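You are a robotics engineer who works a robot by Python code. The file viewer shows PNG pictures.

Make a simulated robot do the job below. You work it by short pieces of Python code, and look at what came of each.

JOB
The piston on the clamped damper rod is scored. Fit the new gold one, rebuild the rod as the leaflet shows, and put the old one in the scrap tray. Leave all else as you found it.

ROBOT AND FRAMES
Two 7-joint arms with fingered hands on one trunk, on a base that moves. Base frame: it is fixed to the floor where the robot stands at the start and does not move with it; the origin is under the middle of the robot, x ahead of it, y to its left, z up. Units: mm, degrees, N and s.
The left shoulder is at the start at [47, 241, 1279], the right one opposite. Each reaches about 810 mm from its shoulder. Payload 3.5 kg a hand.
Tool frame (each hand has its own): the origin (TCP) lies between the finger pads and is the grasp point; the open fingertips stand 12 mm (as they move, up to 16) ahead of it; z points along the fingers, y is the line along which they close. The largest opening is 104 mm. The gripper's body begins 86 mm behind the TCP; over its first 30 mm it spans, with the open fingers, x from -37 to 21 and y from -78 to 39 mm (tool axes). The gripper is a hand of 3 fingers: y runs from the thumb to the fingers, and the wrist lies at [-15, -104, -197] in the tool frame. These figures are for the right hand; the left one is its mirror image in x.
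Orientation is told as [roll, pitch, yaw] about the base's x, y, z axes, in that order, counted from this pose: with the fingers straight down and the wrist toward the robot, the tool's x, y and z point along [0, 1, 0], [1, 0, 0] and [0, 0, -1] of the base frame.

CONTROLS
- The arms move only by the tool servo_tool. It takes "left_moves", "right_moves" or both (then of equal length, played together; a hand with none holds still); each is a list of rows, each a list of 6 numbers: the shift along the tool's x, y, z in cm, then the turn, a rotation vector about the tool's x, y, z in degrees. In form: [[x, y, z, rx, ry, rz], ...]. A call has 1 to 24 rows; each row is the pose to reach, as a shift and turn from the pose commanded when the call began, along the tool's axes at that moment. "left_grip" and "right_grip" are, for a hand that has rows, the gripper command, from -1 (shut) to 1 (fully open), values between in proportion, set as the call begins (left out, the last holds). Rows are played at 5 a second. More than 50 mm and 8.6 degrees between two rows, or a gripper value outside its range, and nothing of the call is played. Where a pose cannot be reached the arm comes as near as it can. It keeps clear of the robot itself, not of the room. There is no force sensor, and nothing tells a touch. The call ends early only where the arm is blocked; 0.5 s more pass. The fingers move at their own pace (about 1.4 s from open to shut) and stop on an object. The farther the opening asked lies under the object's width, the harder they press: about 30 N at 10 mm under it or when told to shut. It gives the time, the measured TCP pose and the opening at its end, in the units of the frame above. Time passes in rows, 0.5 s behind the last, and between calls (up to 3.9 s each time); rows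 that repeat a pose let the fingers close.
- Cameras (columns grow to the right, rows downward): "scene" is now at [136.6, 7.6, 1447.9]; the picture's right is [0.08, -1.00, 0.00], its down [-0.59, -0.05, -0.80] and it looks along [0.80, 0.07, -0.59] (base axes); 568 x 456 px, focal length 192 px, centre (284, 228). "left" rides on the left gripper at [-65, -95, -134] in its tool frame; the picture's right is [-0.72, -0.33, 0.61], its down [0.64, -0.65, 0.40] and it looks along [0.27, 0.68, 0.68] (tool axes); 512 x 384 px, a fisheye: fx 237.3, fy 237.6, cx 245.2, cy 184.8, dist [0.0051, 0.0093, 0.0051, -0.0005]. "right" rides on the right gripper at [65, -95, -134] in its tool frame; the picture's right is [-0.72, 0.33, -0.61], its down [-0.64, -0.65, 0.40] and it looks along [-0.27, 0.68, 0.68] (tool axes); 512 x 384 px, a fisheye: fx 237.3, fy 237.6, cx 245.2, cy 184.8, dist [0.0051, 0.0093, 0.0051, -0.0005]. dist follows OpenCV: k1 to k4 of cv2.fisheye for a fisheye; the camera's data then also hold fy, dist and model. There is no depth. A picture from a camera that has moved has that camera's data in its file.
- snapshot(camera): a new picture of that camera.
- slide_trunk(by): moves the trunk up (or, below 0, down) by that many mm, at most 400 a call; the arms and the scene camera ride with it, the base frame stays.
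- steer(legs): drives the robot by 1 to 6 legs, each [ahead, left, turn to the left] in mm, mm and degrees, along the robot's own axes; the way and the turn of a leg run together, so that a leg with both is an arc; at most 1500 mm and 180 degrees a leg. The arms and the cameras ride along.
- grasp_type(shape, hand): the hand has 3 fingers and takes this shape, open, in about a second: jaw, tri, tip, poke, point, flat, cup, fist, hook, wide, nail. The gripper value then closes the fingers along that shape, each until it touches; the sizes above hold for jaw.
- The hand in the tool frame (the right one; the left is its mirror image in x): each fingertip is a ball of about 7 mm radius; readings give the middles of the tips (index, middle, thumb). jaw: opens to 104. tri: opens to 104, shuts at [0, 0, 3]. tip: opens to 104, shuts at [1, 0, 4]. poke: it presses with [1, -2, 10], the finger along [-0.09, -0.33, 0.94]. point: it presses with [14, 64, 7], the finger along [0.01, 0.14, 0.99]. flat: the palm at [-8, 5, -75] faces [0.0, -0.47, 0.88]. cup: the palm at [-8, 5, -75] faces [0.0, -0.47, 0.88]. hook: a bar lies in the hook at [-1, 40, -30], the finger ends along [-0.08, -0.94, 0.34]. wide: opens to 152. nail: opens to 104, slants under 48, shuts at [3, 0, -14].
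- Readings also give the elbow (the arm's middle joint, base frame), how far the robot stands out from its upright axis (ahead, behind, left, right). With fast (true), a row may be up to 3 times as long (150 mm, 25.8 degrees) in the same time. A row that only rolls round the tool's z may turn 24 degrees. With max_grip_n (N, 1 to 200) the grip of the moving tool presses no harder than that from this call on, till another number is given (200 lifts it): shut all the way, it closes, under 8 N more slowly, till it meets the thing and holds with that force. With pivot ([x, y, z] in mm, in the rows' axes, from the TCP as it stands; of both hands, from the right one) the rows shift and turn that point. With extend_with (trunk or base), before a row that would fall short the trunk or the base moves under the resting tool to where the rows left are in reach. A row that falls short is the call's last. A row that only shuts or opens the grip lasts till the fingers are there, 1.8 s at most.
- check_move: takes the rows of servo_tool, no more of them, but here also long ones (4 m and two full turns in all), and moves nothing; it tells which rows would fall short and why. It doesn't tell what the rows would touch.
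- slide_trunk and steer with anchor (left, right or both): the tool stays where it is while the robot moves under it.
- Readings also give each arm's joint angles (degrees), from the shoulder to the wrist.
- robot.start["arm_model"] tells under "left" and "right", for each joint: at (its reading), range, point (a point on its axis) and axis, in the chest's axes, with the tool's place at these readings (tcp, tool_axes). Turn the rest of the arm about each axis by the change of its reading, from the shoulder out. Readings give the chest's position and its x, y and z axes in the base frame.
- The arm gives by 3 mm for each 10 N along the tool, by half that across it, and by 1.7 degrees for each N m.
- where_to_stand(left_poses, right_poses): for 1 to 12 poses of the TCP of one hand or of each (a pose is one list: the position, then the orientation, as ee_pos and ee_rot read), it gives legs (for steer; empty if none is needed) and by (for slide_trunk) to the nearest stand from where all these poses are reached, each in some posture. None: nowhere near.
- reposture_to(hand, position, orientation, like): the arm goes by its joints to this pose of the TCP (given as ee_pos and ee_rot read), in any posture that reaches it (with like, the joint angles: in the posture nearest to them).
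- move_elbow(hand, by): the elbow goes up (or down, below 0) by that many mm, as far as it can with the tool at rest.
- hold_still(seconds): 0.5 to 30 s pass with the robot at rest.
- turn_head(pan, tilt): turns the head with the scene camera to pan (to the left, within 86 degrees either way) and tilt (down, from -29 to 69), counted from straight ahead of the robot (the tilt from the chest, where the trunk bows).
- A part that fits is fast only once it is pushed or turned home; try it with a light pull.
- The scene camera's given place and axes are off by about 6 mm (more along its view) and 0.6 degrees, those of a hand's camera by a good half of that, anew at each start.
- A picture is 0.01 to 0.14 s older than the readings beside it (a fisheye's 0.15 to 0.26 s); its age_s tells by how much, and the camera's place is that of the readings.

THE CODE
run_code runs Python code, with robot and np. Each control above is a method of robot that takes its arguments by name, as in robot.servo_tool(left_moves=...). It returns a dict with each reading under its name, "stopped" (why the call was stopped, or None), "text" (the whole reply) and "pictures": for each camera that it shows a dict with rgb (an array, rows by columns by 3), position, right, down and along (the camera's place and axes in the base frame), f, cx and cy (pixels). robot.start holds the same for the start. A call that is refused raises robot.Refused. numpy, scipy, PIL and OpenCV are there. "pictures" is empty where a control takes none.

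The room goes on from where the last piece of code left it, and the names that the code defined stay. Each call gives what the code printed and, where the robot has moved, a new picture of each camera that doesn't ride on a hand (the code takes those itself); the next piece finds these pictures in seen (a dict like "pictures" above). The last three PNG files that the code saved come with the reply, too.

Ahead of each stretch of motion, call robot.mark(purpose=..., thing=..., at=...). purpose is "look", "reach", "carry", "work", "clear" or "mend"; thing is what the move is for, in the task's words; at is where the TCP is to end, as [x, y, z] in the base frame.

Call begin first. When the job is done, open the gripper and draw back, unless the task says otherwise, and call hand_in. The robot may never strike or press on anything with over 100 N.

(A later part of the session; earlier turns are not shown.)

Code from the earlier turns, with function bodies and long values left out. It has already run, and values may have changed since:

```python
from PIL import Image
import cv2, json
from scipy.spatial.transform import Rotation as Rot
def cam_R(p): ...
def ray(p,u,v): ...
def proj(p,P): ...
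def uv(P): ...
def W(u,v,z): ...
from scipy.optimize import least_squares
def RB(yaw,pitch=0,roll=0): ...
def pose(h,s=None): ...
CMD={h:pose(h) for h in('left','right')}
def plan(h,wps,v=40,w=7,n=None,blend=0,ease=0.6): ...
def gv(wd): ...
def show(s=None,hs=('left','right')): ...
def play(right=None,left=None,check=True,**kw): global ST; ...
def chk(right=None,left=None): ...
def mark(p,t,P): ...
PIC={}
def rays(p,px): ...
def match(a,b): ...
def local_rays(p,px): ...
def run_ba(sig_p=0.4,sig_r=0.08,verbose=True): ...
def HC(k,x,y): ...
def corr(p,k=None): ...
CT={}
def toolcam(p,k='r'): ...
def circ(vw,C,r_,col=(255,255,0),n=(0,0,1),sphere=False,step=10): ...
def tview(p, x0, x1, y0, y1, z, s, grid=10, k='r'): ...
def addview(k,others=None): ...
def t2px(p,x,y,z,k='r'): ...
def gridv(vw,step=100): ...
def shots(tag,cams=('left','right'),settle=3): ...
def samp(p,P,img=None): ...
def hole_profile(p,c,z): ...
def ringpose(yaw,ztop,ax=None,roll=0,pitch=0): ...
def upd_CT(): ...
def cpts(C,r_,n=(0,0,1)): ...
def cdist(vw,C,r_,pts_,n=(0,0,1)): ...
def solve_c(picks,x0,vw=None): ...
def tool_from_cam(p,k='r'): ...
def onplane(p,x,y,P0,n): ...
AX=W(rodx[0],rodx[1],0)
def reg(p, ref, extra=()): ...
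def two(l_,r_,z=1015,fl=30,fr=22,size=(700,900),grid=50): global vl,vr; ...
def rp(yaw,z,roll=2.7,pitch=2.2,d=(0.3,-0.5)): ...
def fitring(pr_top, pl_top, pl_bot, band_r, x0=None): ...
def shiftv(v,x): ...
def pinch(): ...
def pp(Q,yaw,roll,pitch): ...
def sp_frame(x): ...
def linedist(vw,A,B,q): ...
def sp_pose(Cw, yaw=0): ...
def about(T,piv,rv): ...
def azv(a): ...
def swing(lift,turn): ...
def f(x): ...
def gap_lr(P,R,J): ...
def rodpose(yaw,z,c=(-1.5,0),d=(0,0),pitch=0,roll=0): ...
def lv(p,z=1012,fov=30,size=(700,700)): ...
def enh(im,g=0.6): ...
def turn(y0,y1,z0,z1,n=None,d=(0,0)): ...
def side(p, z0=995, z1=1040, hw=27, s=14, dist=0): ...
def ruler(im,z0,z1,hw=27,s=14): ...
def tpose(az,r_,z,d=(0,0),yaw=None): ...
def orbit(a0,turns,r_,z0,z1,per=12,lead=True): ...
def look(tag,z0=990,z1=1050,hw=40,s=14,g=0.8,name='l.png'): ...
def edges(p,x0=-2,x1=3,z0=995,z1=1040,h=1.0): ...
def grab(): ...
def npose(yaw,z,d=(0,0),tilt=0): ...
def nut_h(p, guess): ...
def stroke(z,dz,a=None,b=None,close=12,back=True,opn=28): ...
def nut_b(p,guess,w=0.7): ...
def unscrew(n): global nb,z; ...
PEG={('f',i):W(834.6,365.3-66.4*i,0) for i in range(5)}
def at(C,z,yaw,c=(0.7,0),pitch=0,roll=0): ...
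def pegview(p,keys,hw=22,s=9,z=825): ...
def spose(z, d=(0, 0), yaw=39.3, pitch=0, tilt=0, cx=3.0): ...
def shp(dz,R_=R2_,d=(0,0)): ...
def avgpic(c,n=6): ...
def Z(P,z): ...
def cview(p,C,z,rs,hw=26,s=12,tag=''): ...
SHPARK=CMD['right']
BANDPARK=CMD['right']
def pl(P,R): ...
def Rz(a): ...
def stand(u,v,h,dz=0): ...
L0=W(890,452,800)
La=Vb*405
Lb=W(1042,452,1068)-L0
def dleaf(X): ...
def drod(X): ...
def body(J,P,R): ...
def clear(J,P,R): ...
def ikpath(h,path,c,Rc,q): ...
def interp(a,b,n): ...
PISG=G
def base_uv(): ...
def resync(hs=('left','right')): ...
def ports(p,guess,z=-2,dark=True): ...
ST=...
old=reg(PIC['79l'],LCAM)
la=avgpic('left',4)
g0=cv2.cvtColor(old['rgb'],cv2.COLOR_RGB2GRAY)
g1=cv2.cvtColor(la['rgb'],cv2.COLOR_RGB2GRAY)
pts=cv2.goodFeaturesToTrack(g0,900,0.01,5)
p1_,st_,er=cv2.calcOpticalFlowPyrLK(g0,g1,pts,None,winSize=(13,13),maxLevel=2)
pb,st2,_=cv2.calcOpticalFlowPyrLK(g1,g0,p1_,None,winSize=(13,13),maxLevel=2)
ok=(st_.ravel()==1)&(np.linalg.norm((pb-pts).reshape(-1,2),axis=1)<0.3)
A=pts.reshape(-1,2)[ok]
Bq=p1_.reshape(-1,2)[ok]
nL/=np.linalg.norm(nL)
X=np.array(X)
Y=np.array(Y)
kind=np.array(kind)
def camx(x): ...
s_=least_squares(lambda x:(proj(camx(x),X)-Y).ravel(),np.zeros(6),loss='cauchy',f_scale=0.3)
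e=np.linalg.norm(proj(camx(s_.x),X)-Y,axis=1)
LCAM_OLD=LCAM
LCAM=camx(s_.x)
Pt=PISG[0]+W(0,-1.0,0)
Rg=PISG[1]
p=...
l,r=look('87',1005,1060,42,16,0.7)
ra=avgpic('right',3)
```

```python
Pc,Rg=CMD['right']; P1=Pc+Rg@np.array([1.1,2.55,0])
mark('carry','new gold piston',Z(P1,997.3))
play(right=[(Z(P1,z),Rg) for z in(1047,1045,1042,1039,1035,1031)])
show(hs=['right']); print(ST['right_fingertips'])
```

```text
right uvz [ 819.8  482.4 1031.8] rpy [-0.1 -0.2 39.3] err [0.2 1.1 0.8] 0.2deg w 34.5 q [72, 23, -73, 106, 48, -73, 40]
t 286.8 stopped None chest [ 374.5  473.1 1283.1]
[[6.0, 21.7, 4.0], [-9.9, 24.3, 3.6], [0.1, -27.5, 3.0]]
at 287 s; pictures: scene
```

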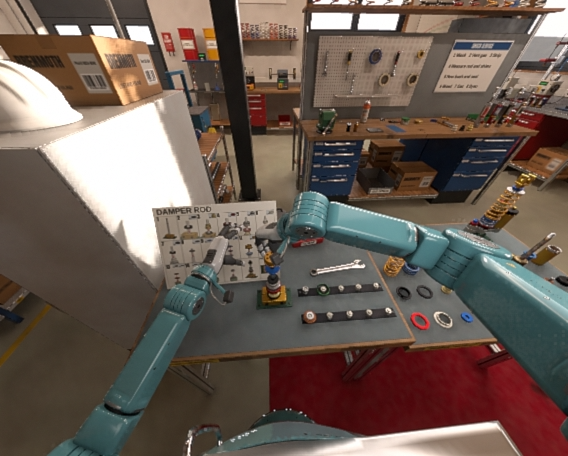

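```python
l,r=look('88',990,1045,42,16,0.7)
Image.fromarray(enh(tview(r,-40,40,-50,40,-2,10,5),0.8)).save('r.png')
```

```text
at 287 s; pictures: l.png, r.png
```

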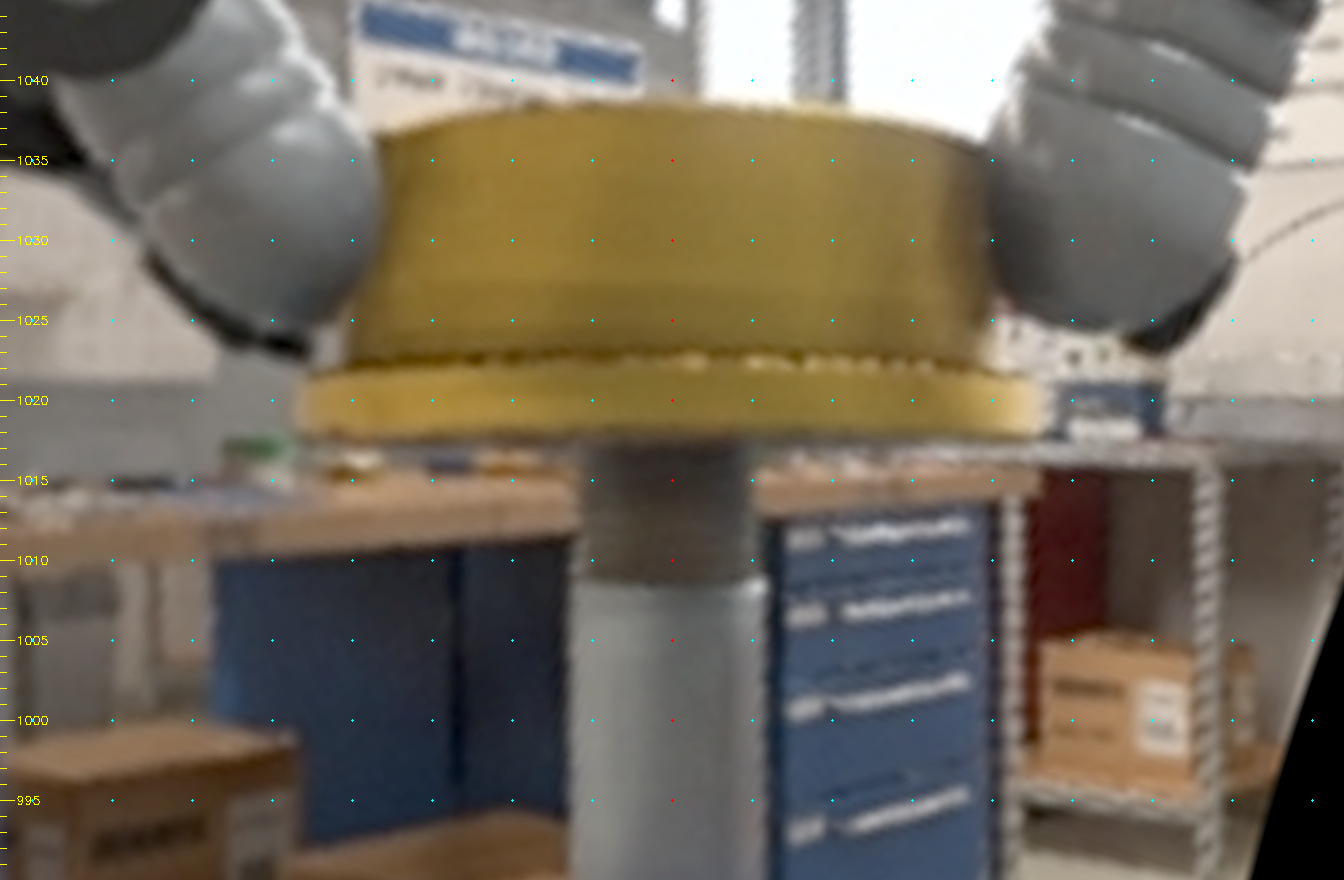

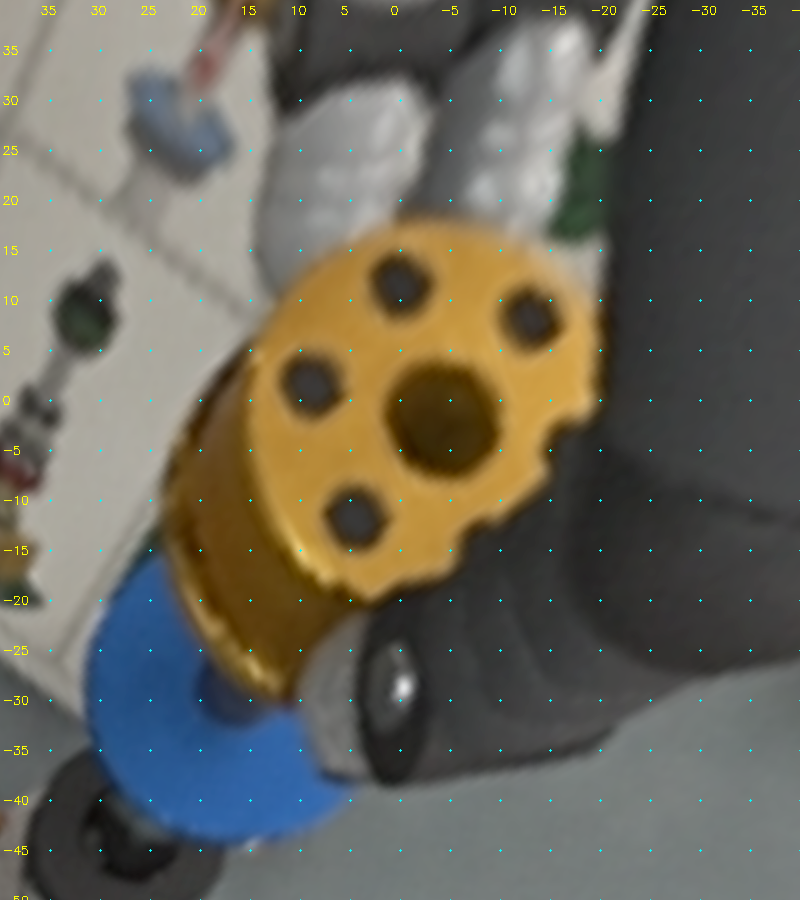

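```python
play(right=[(Z(P1,z),Rg) for z in(1027,1020,1012,1005,1000.5,998,997.2,997.2)])
show(hs=['right']); print(ST['right_fingertips'])
```

```text
right uvz [819.3 482.4 999.6] rpy [-0.2 -0.3 39.3] err [-0.4  1.   2.4] 0.4deg w 34.9 q [69, 23, -76, 105, 45, -69, 40]
t 288.5 stopped None chest [ 374.5  473.6 1283.4]
[[6.0, 21.7, 4.0], [-9.9, 24.3, 3.6], [1.0, -26.4, 3.6]]
at 289 s; pictures: scene
```

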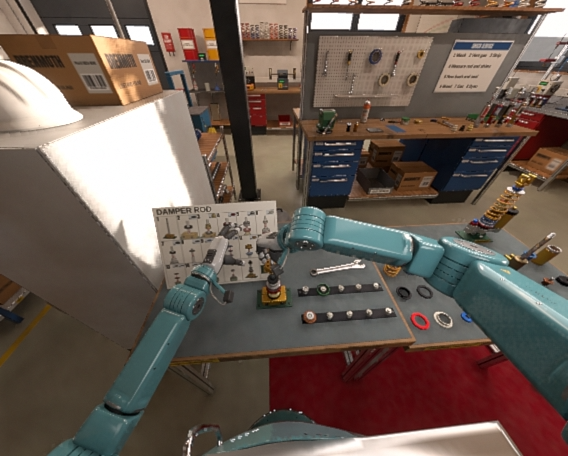

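```python
l,r=look('89',970,1030,48,14,0.7)
Image.fromarray(enh(tview(r,-40,40,-45,45,-2,10,5),0.8)).save('r.png')
```

```text
at 289 s; pictures: l.png, r.png
```

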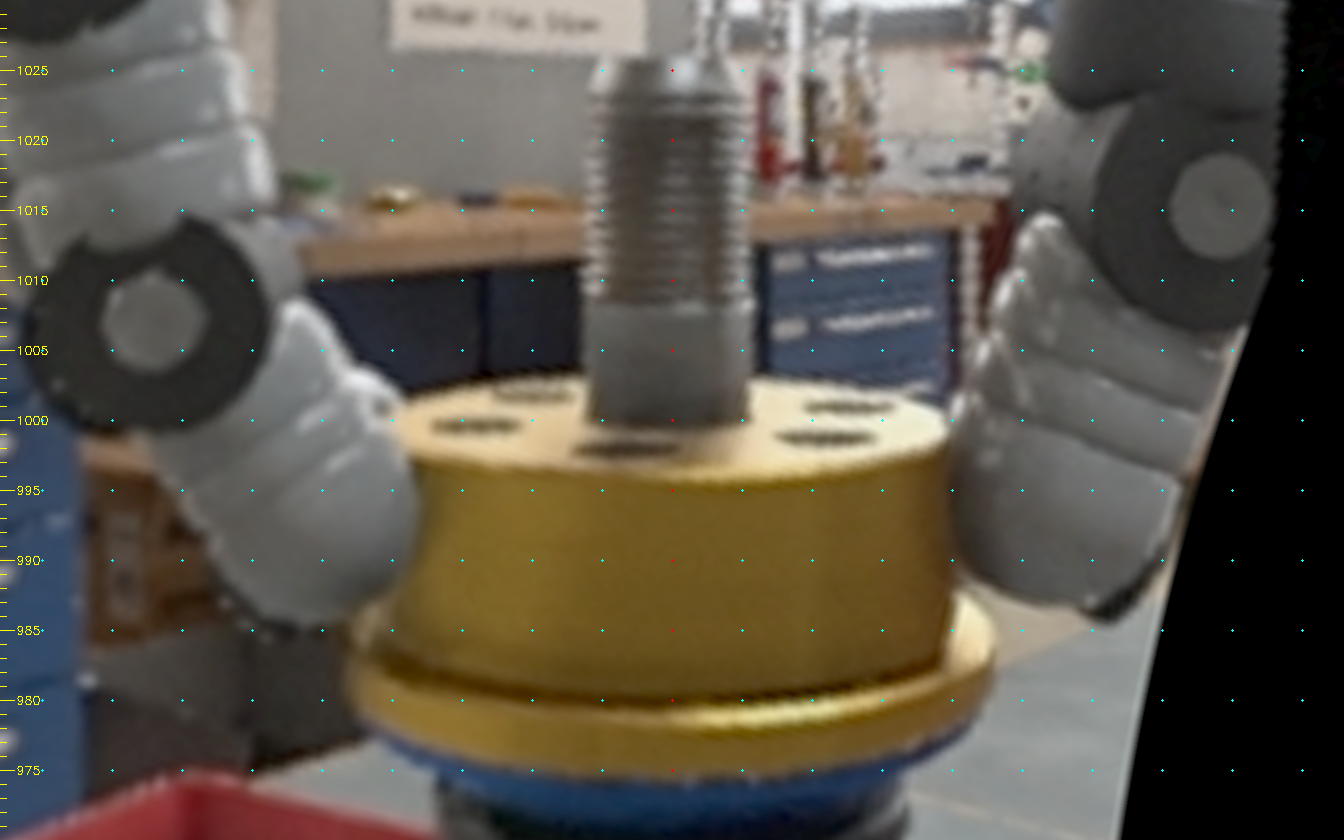

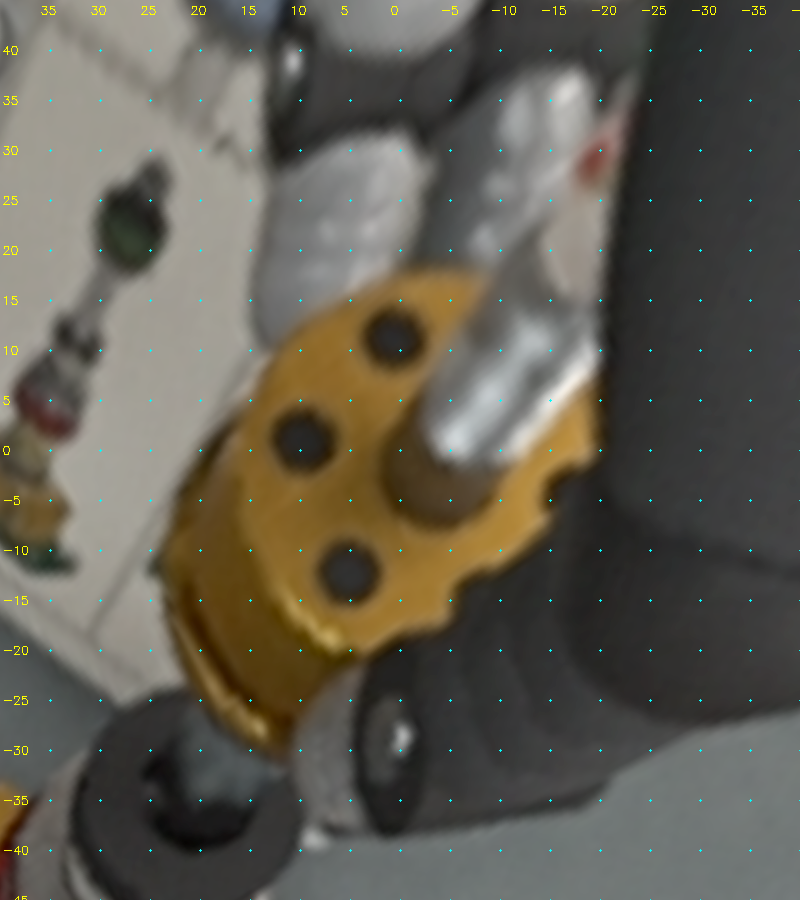

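```python
SHIFT=W(-0.7,0.3,0); GOLDG=CMD['right']
Pc,Rg=CMD['right']; B=(BANDPARK[0]+SHIFT,BANDPARK[1]); d=Z(B[0],0)-Z(Pc,0)
mark('clear','new gold piston',Z(Pc,1045))
play(right=[CMD['right']]*2+[(Z(Pc,z),Rg) for z in(1001,1012,1030)],right_grip=gv(60))
mark('reach','green band',B[0])
p=plan('right',[(Z(Pc,1054),Rg),(Z(Pc+0.55*d,1045),RB(28)),(Z(B[0],950),B[1]),(Z(B[0],835),B[1])],v=40,blend=14,ease=0.6)
p+= [(Z(B[0],z),B[1]) for z in(823,817.5,816.6)]
play(right=p); show(hs=['right'])
```

```text
right uvz [833.7 303.6 816.4] rpy [-0.1 -0.2 16.1] err [-0.1  0.4 -0.2] 0.2deg w 60.0 q [47, 41, -77, 95, 22, -48, 54]
t 294.3 stopped None chest [ 373.6  473.6 1284.1]
at 294 s; pictures: scene
```

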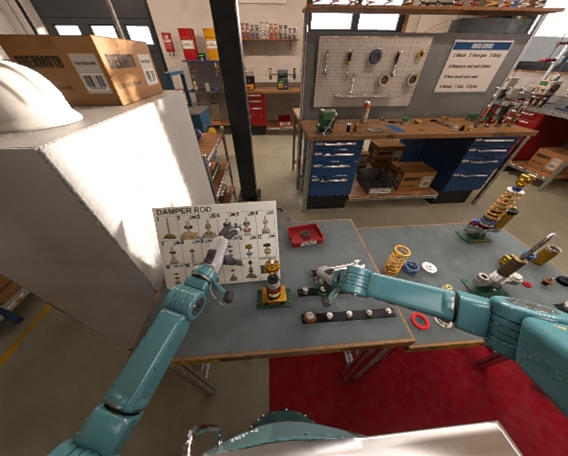

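```python
l,r=look('90',970,1030,48,14,0.7)
Image.fromarray(enh(tview(r,-40,40,-45,45,0,10,5),0.8)).save('r.png')
```

```text
at 294 s; pictures: l.png, r.png
```

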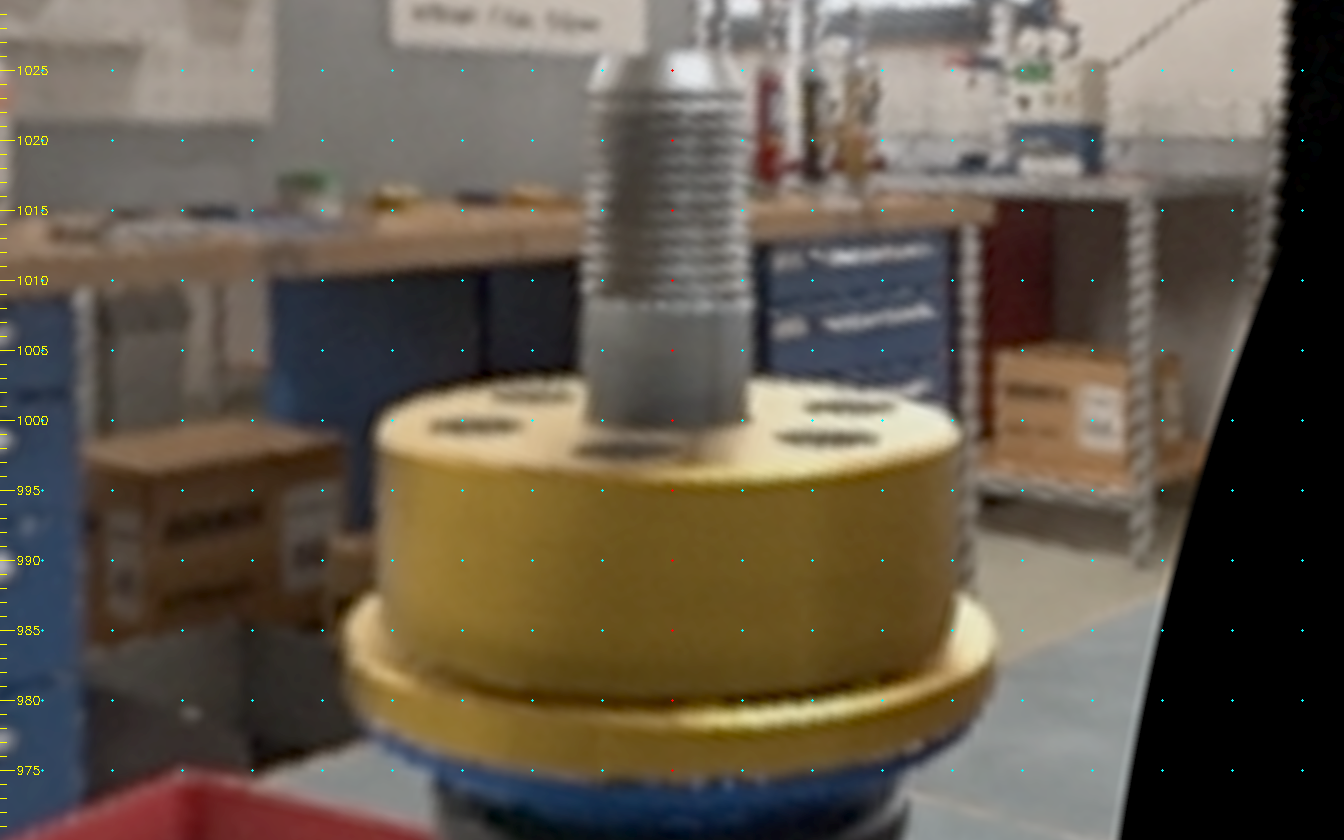

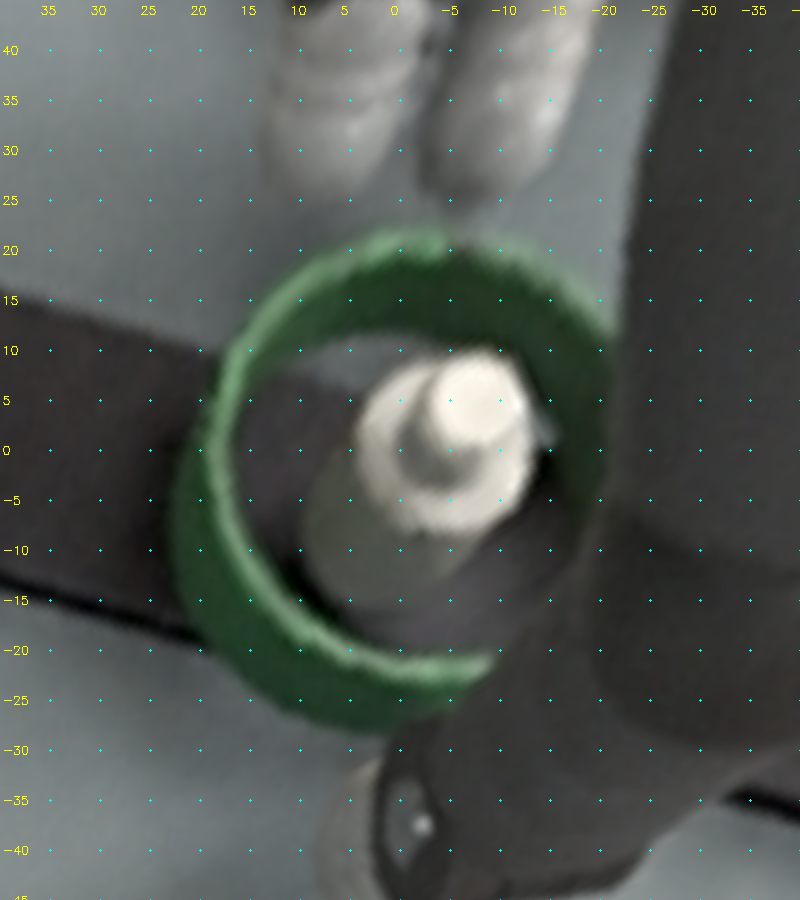

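```python
Pc,Rb=CMD['right']
play(right=[CMD['right']]*3,right_grip=gv(39),max_grip_n=8)
print(ST['right_gripper_width'],ST['right_fingertips'])
Pt=W(819.0,480.4,0); d=Pt-Z(Pc,0)
mark('carry','green band',Z(Pt,997.3))
p=[(Z(Pc,z),Rb) for z in(821,831)]
CMDs=CMD['right']; CMD['right']=p[-1]
p+=plan('right',[(Z(Pc,910),Rb),(Z(Pc+0.5*d,1052),RB(32)),(Z(Pt,1052),Rg),(Z(Pt,1020),Rg)],v=38,blend=16,ease=0.7); CMD['right']=CMDs
p+=[(Z(Pt,1015.5),Rg),(Z(Pt,1014.5),Rg)]
print(np.array([uv(x[0]) for x in p]))
if 38<ST['right_gripper_width']<47: play(right=p)
show(hs=['right']); print(ST['right_fingertips'])
```

```text
40.0 [[6.5, 26.7, 4.1], [-10.5, 28.1, 4.0], [-0.3, -28.4, 2.5]]
[[ 833.9  303.2  821. ]
 [ 833.9  303.2  831. ]
 [ 833.9  303.2  843.5]
 [ 833.9  303.2  863.5]
 [ 833.9  303.2  890. ]
 [ 833.3  309.5  919.7]
 [ 831.8  327.6  949. ]
 [ 830.2  346.9  979.9]
 [ 828.6  366.4 1011.3]
 [ 826.9  385.9 1042. ]
 [ 824.3  417.3 1052. ]
 [ 821.7  447.9 1052. ]
 [ 819.6  473.8 1049.9]
 [ 819.   480.4 1032. ]
 [ 819.   480.4 1020. ]
 [ 819.   480.4 1015.5]
 [ 819.   480.4 1014.5]]
right uvz [ 818.9  479.4 1015. ] rpy [ 0.1 -0.1 39.2] err [-0.1 -1.   0.5] 0.2deg w 39.0 q [71, 24, -75, 106, 47, -70, 40]
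t 299.9 stopped None chest [ 373.6  473.6 1284. ]
[[6.5, 26.7, 4.1], [-10.5, 28.1, 4.0], [-0.3, -28.4, 2.5]]
at 300 s; pictures: scene
```

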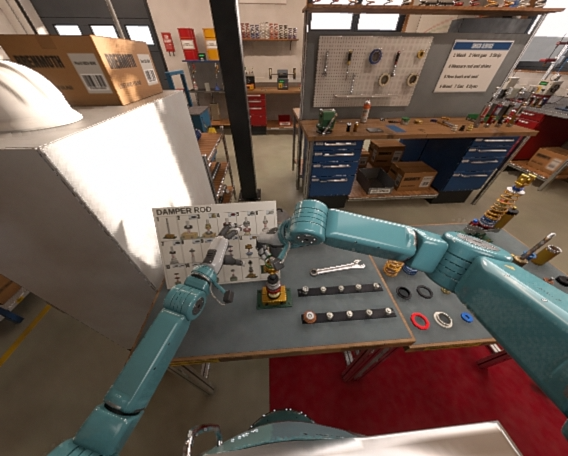

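```python
l,r=look('91',980,1030,36,18,0.7)
ra=avgpic('right',3)
Image.fromarray(enh(tview(ra,-30,35,-35,30,0,14,5),0.8)).save('r.png')
```

```text
at 300 s; pictures: l.png, r.png
```

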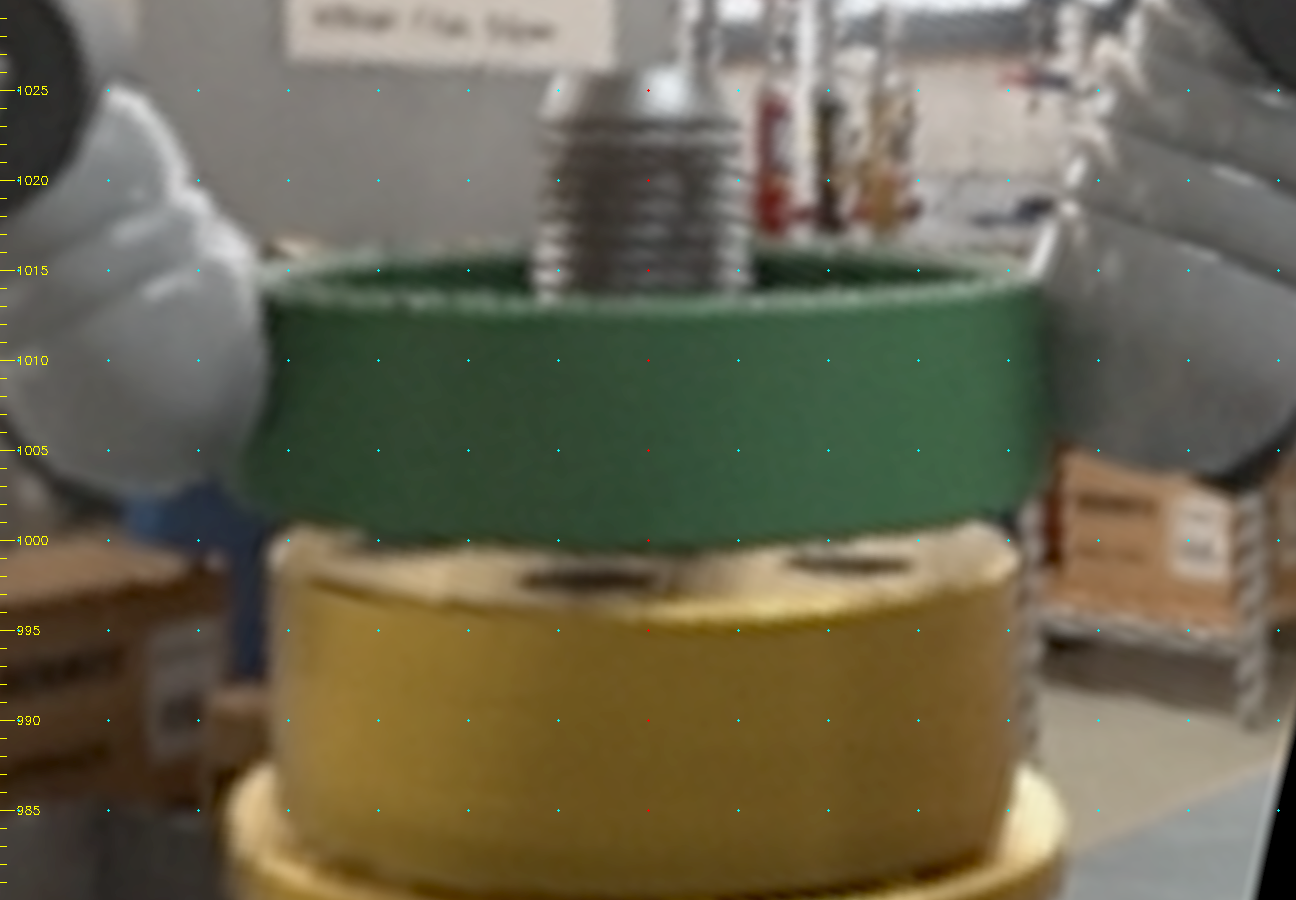

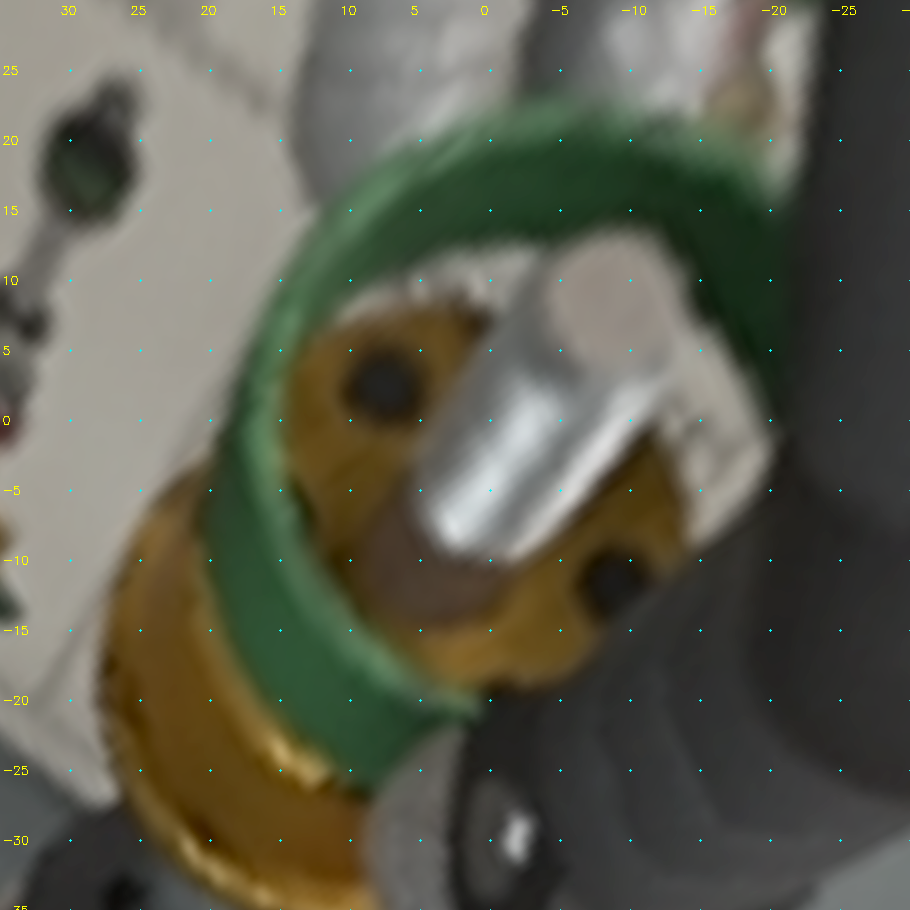

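```python
from scipy.ndimage import map_coordinates, gaussian_filter
def greenness(p):
    a=p['rgb'].astype(float)+4; return (a[...,1]-0.5*(a[...,0]+a[...,2])-0.5*np.abs(a[...,0]-a[...,2]))/a.mean(2)
def ring(c,R,h,angs):
    cx,cy,cz,tx,ty=c; M=Rot.from_rotvec([tx,ty,0],degrees=True).as_matrix(); a=np.radians(angs)
    return np.array([cx,cy,cz])+np.c_[R*np.cos(a),R*np.sin(a),np.full(len(a),h)]@M.T
def overlay(p,c,Ro,Ri,h,s=14):
    im=enh(tview(p,-30,35,-35,30,0,s,100),0.7).copy(); o=CT['r'][0]
    for R,hh,col in((Ro,0,(255,0,0)),(Ri,0,(255,0,0)),(Ro,h,(255,0,255)),(Ri,h,(255,0,255))):
        X=ring(c,R,hh,np.arange(0,360,6)); Y=o+(X-o)*((0-o[2])/(X[:,2]-o[2]))[:,None]
        for x,y,_ in Y: cv2.circle(im,(int(round((35-x)*s)),int(round((30-y)*s))),1,col,-1)
    return im
Image.fromarray(np.hstack([overlay(PIC['90r'],(-3.2,-0.45,0.3,0,0),22.75,20.6,11.6,11),overlay(ra,(-4.9,0,0,0,0),22.75,20.6,11.6,11)])).save('r.png')
```

```text
at 300 s; pictures: r.png
```

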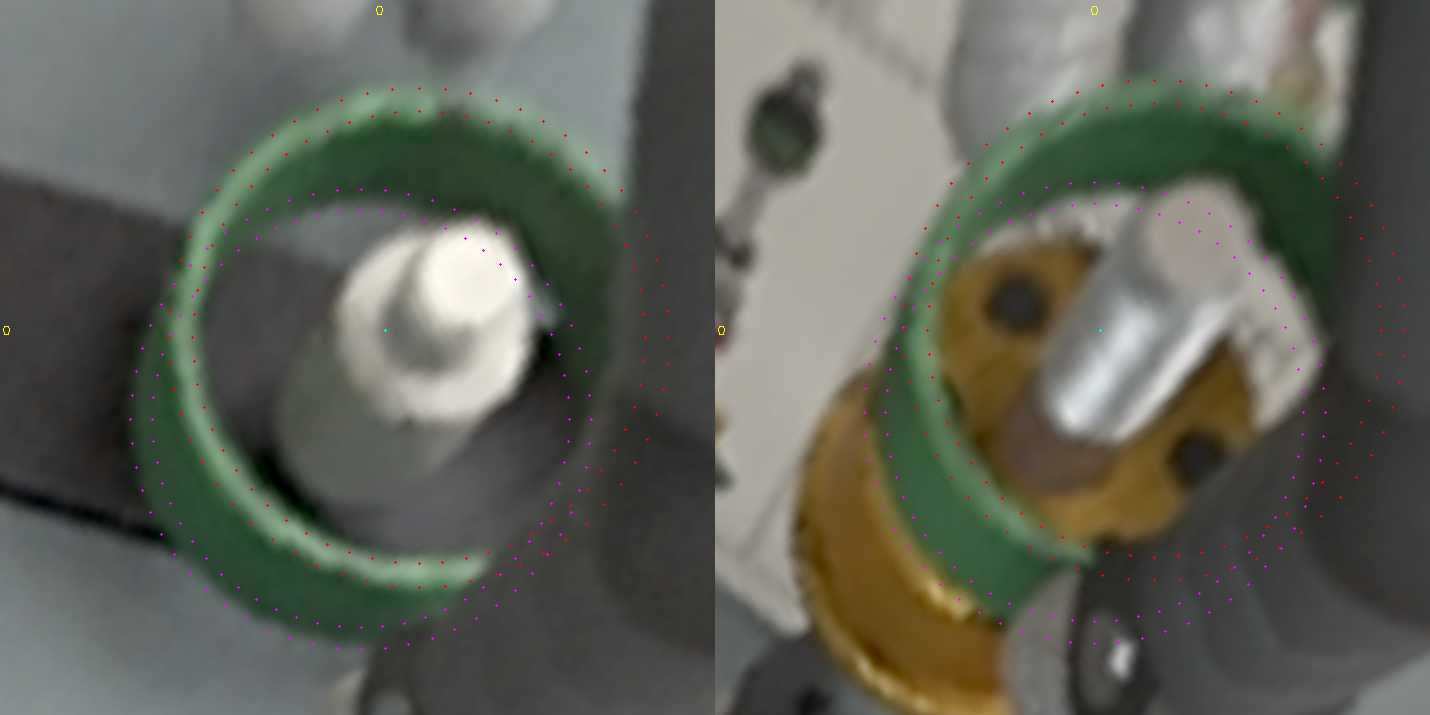

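```python
la=reg(avgpic('left',6),LCAM); ra=avgpic('right',6)
# tool frame in the side view's coordinates: stem at tool (-3.0,0.2), TCP height 1014.9
Rw=RB(39.3); Ow=AX+W(0,0,1014.9)+0.3*azv(39.3)-Rw@np.array([-3.0,0.2,0])
lt=dict(la); Ml=Rw.T@cam_R(la); lt.update(position=Rw.T@(np.array(la['position'])-Ow),right=Ml[:,0],down=Ml[:,1],along=Ml[:,2])
rt=toolcam(ra,'r')
def edge_pts(cam,G,c,R,h,angs,sign,half=2.5):
    # search along the radial picture direction for the green border
    X=ring(c,R,h,angs); T=ring(c,R,h,np.array(angs)+1)-X; out=[]
    for x,t,a in zip(X,T,angs):
        p=proj(cam,x); tt=proj(cam,x+t)-p; n=np.array([-tt[1],tt[0]])/np.linalg.norm(tt)
        s=np.arange(-half*2,half*2.01,0.1); g=map_coordinates(G,[p[1]+s*n[1],p[0]+s*n[0]],order=1)
        if g[:10].mean()<g[-10:].mean(): g=g[::-1]; n=-n
        hi,lo=np.median(g[:20]),np.median(g[-20:])
        if hi-lo<0.12: continue
        k=np.argmax(g<(hi+lo)/2); out.append((a,p+s[k]*n,n))
    return out
def gr2(p):
    a=p['rgb'].astype(float)+4; return (a[...,1]-a[...,0])/a.mean(2)
Gl,Gr=gr2(la),gr2(ra)
c=np.array([-5.5,0,0,0,0.]); Ro,Ri,hb=22.75,20.8,11.6
for it in range(3):
    E=[(rt,Ri,hb,edge_pts(rt,Gr,c,Ri,hb,list(range(60,100,5))+list(range(130,160,4)),1)),(rt,Ro,hb,edge_pts(rt,Gr,c,Ro,hb,range(-50,0,4),1)),(rt,Ri,0,edge_pts(rt,Gr,c,Ri,0,range(-60,15,5),1)),
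       (lt,Ro,hb,edge_pts(lt,Gl,c,Ro,hb,range(-55,56,5),1)),(lt,Ro,0,edge_pts(lt,Gl,c,Ro,0,list(range(115,155,5))+list(range(205,245,5)),1))]
    def f(x,split=False):
        r_=[np.array([(proj(cam,ring(x,R,h,[a])[0])-p)@n for a,p,n in e]) for cam,R,h,e in E]
        return r_ if split else np.concatenate(r_)
    c=least_squares(f,c,loss='soft_l1',f_scale=0.4).x
    print(c.round(2).tolist(),[(len(x),round(float(x.mean()),2),round(float(x.std()),2)) for x in f(c,True)],'bottom centre',ring(c,0,hb,[0])[0].round(2).tolist())
im=ruler(enh(side(la,990,1022,30,22),0.7),990,1022,30,22).copy()
cam=la; a=AX-cam['position']; a[2]=0; D=np.linalg.norm(a); a/=D; ex=np.cross(a,[0,0,1.])
for R,hh in((Ro,0),(Ri,0),(Ro,hb)):
    for X in ring(c,R,hh,np.arange(0,360,6)):
        d=Ow+Rw@X-cam['position']; Y=cam['position']+d*D/(d@a); cv2.circle(im,(int(((Y-AX)@ex+30)*22),int((1022-Y[2])*22)),1,(255,0,0),-1)
Image.fromarray(im).save('l.png'); Image.fromarray(overlay(ra,c,Ro,Ri,hb)).save('r.png')
```

```text
[-6.22, 0.26, 0.06, 0.12, -1.38] [(16, 1.0, 0.99), (13, -0.26, 0.12), (15, 0.04, 0.49), (23, 0.06, 0.38), (16, 0.17, 0.96)] bottom centre [-6.5, 0.23, 11.66]
[-6.17, 0.35, 0.08, 0.24, -1.28] [(15, 1.09, 1.27), (13, -0.19, 0.14), (15, 0.11, 0.47), (23, 0.04, 0.36), (16, 0.12, 0.95)] bottom centre [-6.43, 0.3, 11.68]
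[-6.15, 0.37, 0.07, 0.23, -1.33] [(15, 1.1, 1.23), (13, -0.2, 0.14), (15, 0.11, 0.48), (23, 0.05, 0.36), (16, 0.16, 0.93)] bottom centre [-6.42, 0.32, 11.66]
at 300 s; pictures: l.png, r.png
```

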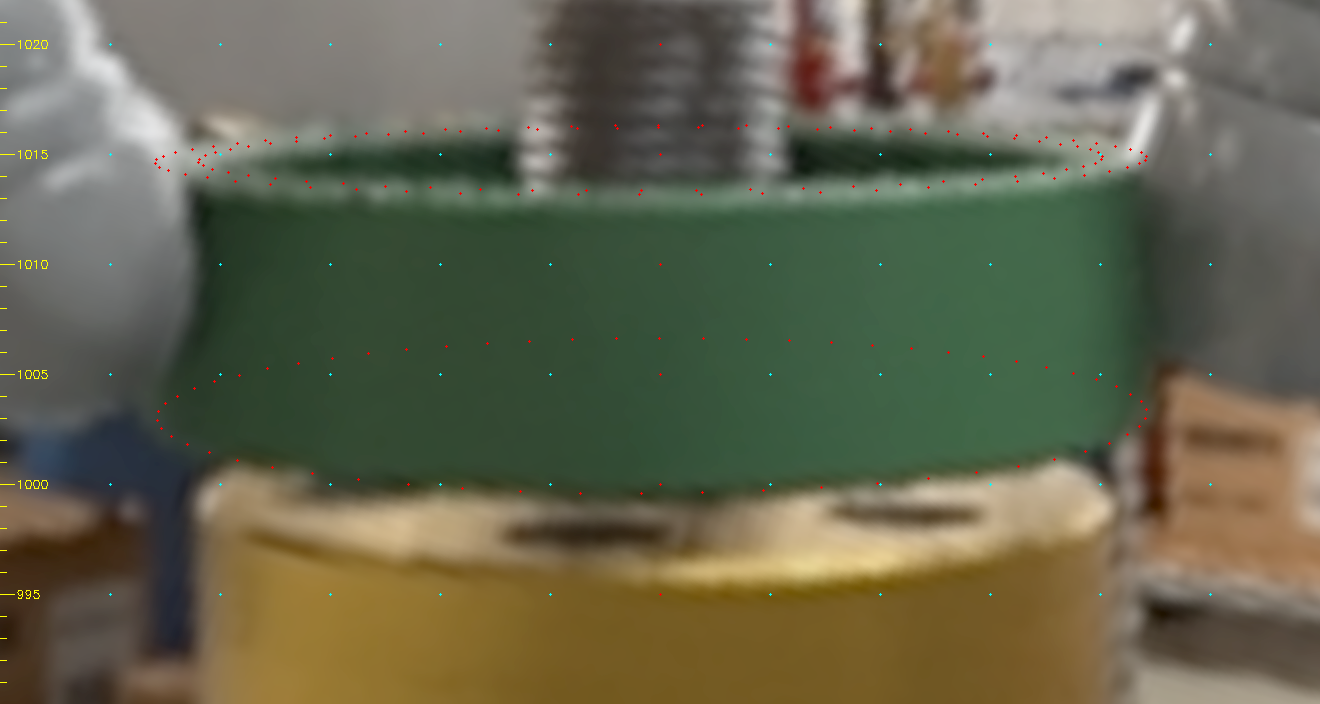

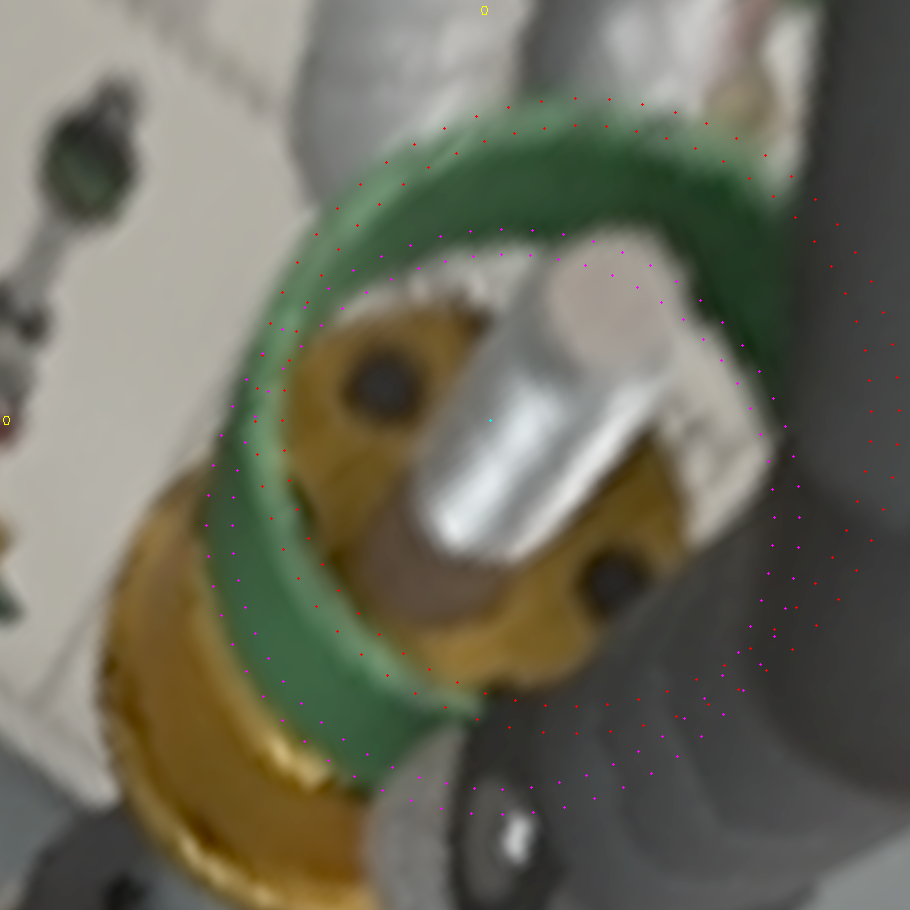

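```python
Pc,Rg=CMD['right']; P1=Pc+Rg@np.array([2.9,-0.1,0])
mark('carry','green band',Z(P1,997.3))
play(right=[(Z(P1,z),Rg) for z in(1014,1013,1011.5,1009.8,1008.3,1007.8)])
show(hs=['right']); print(ST['right_fingertips'])
```

```text
right uvz [ 815.8  483.4 1008.1] rpy [ 0.1 -0.1 39.2] err [-1.3  0.8  0.3] 0.2deg w 40.2 q [70, 23, -76, 106, 46, -70, 41]
t 301.6 stopped None chest [ 373.6  473.6 1284. ]
[[6.2, 25.6, 3.7], [-10.4, 28.4, 3.0], [-0.3, -28.6, 3.4]]
at 302 s; pictures: scene
```

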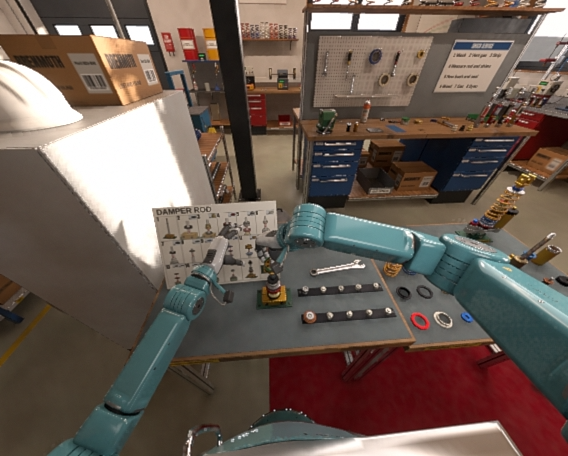

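```python
l,r=look('92',980,1030,36,18,0.7)
ra=avgpic('right',3)
Image.fromarray(enh(tview(ra,-30,35,-35,30,0,14,5),0.8)).save('r.png')
```

```text
at 302 s; pictures: l.png, r.png
```

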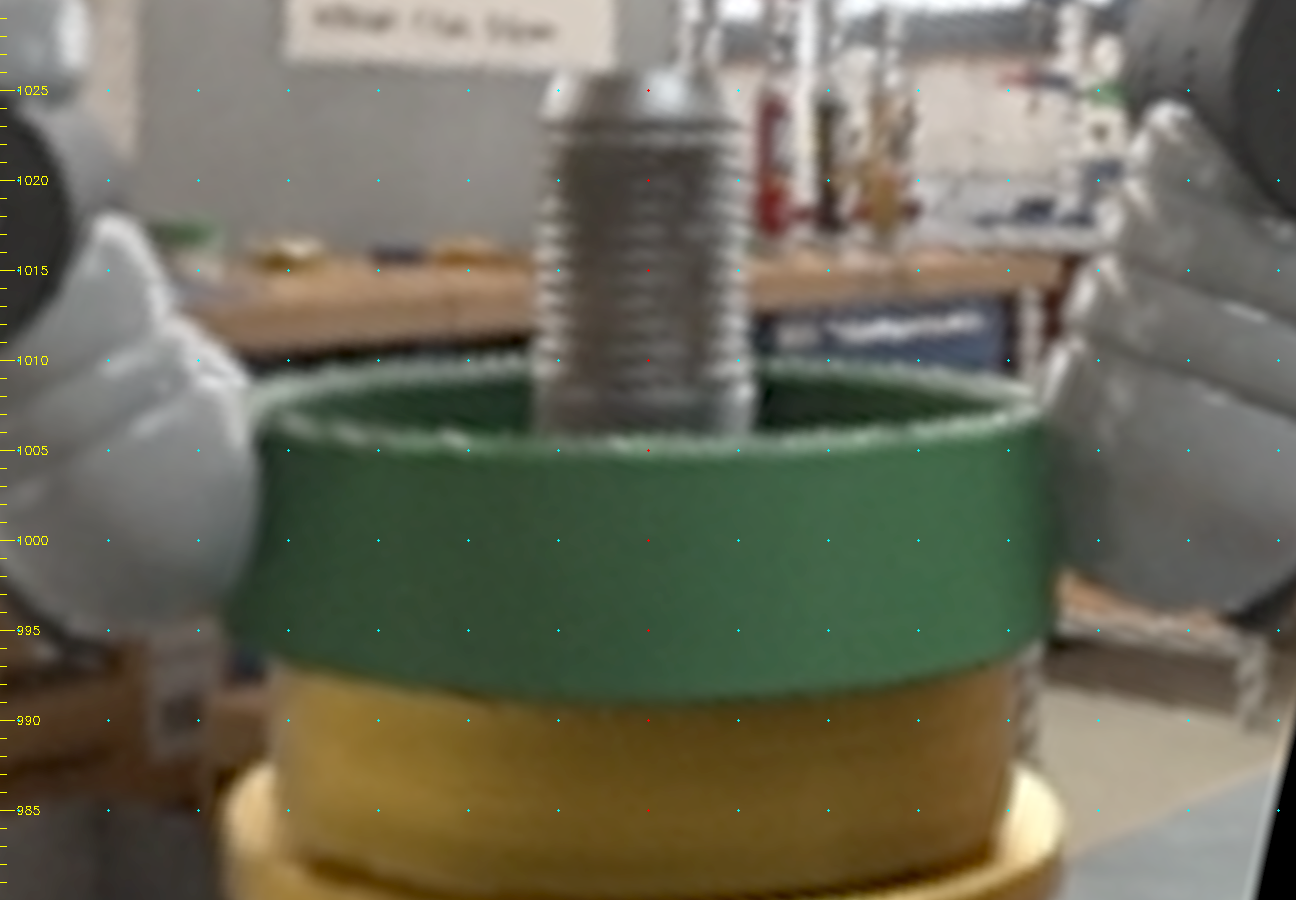

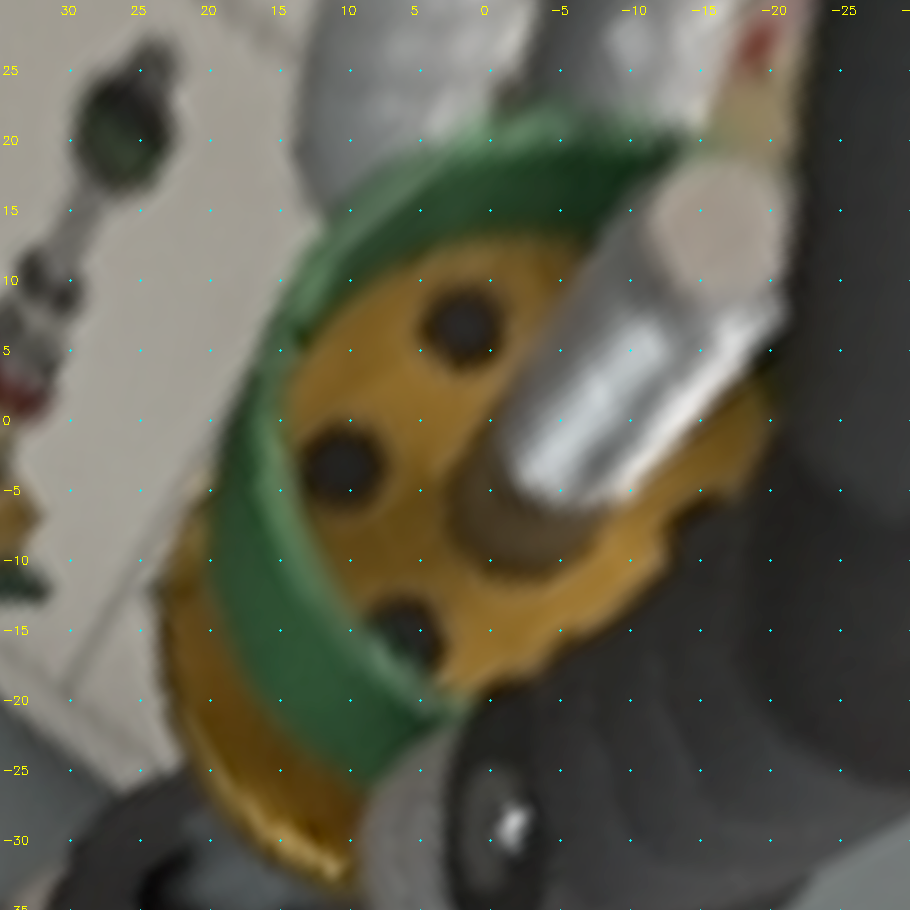

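```python
play(right=[(Z(P1,z),Rg) for z in(1005.5,1002,999,997.5,997.1)])
show(hs=['right']); BANDG2=CMD['right']
Pc=CMD['right'][0]
S=(SHPARK[0]+SHIFT,SHPARK[1]); d=Z(S[0],0)-Z(Pc,0)
mark('clear','green band',Z(Pc,1045))
play(right=[CMD['right']]*2+[(Z(Pc,z),Rg) for z in(1001,1012,1030)],right_grip=gv(58))
mark('reach','copper shims and washer',S[0])
p=plan('right',[(Z(Pc,1054),Rg),(Z(Pc+0.75*d,1048),S[1]),(Z(S[0],980),S[1]),(Z(S[0],862),S[1])],v=40,blend=14,ease=0.6)
print(np.array([uv(x[0]) for x in p]))
play(right=p); show(hs=['right'])
ST=robot.grasp_type(shape='nail',hand='right'); print(ST['right_gripper_width'],ST['right_fingertips'])
```

```text
right uvz [816.5 482.  999.1] rpy [ 0.1 -0.1 39.2] err [-0.6 -0.6  2. ] 0.2deg w 38.8 q [69, 23, -76, 105, 45, -69, 40]
t 303.1 stopped None chest [ 373.6  473.6 1284. ]
[[ 816.6  481.8 1046. ]
 [ 805.5  464.4 1052.8]
 [ 789.7  439.6 1051.1]
 [ 771.7  411.3 1049.2]
 [ 755.9  386.6 1032. ]
 [ 746.8  372.3  999.1]
 [ 741.5  363.9  964.5]
 [ 741.5  363.9  930.5]
 [ 741.5  363.9  901. ]
 [ 741.5  363.9  877.5]
 [ 741.5  363.9  862. ]]
right uvz [742.4 364.1 862. ] rpy [-0.3 -1.2 39.2] err [0.9 0.1 0. ] 0.3deg w 57.6 q [47, 46, -80, 116, 25, -50, 41]
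t 307.9 stopped None chest [ 375.4  473.4 1282.4]
90.1 [[-1.1, 57.9, 2.0], [-9.0, -4.5, -42.4], [-0.2, -58.9, 0.7]]
at 309 s; pictures: scene
```

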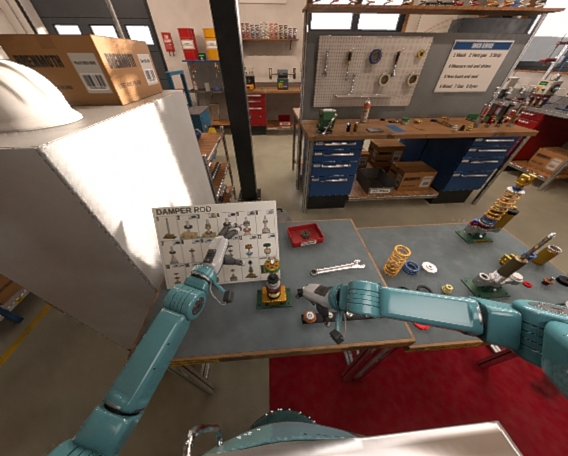

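```python
l,r=look('93',970,1030,48,14,0.7)
ra=avgpic('right',3); print(uv(tool_from_cam(ra)[0]))
Image.fromarray(np.hstack([cview(corr(ra),PEG[('n',0)],819,[20],hw=30,s=11),cview(corr(PIC['74r']),PEG[('n',0)],819,[20],hw=30,s=11)])).save('p.png')
print(uv(tool_from_cam(PIC['74r'])[0]),uv(PIC['74r']['cmd']['right'][0]),uv(CMD['right'][0]))
```

```text
[740.5 363.9 860.9]
[740.2 364.3 858.5] [742.2 363.6 860. ] [741.5 363.9 862. ]
at 314 s; pictures: l.png, p.png
```

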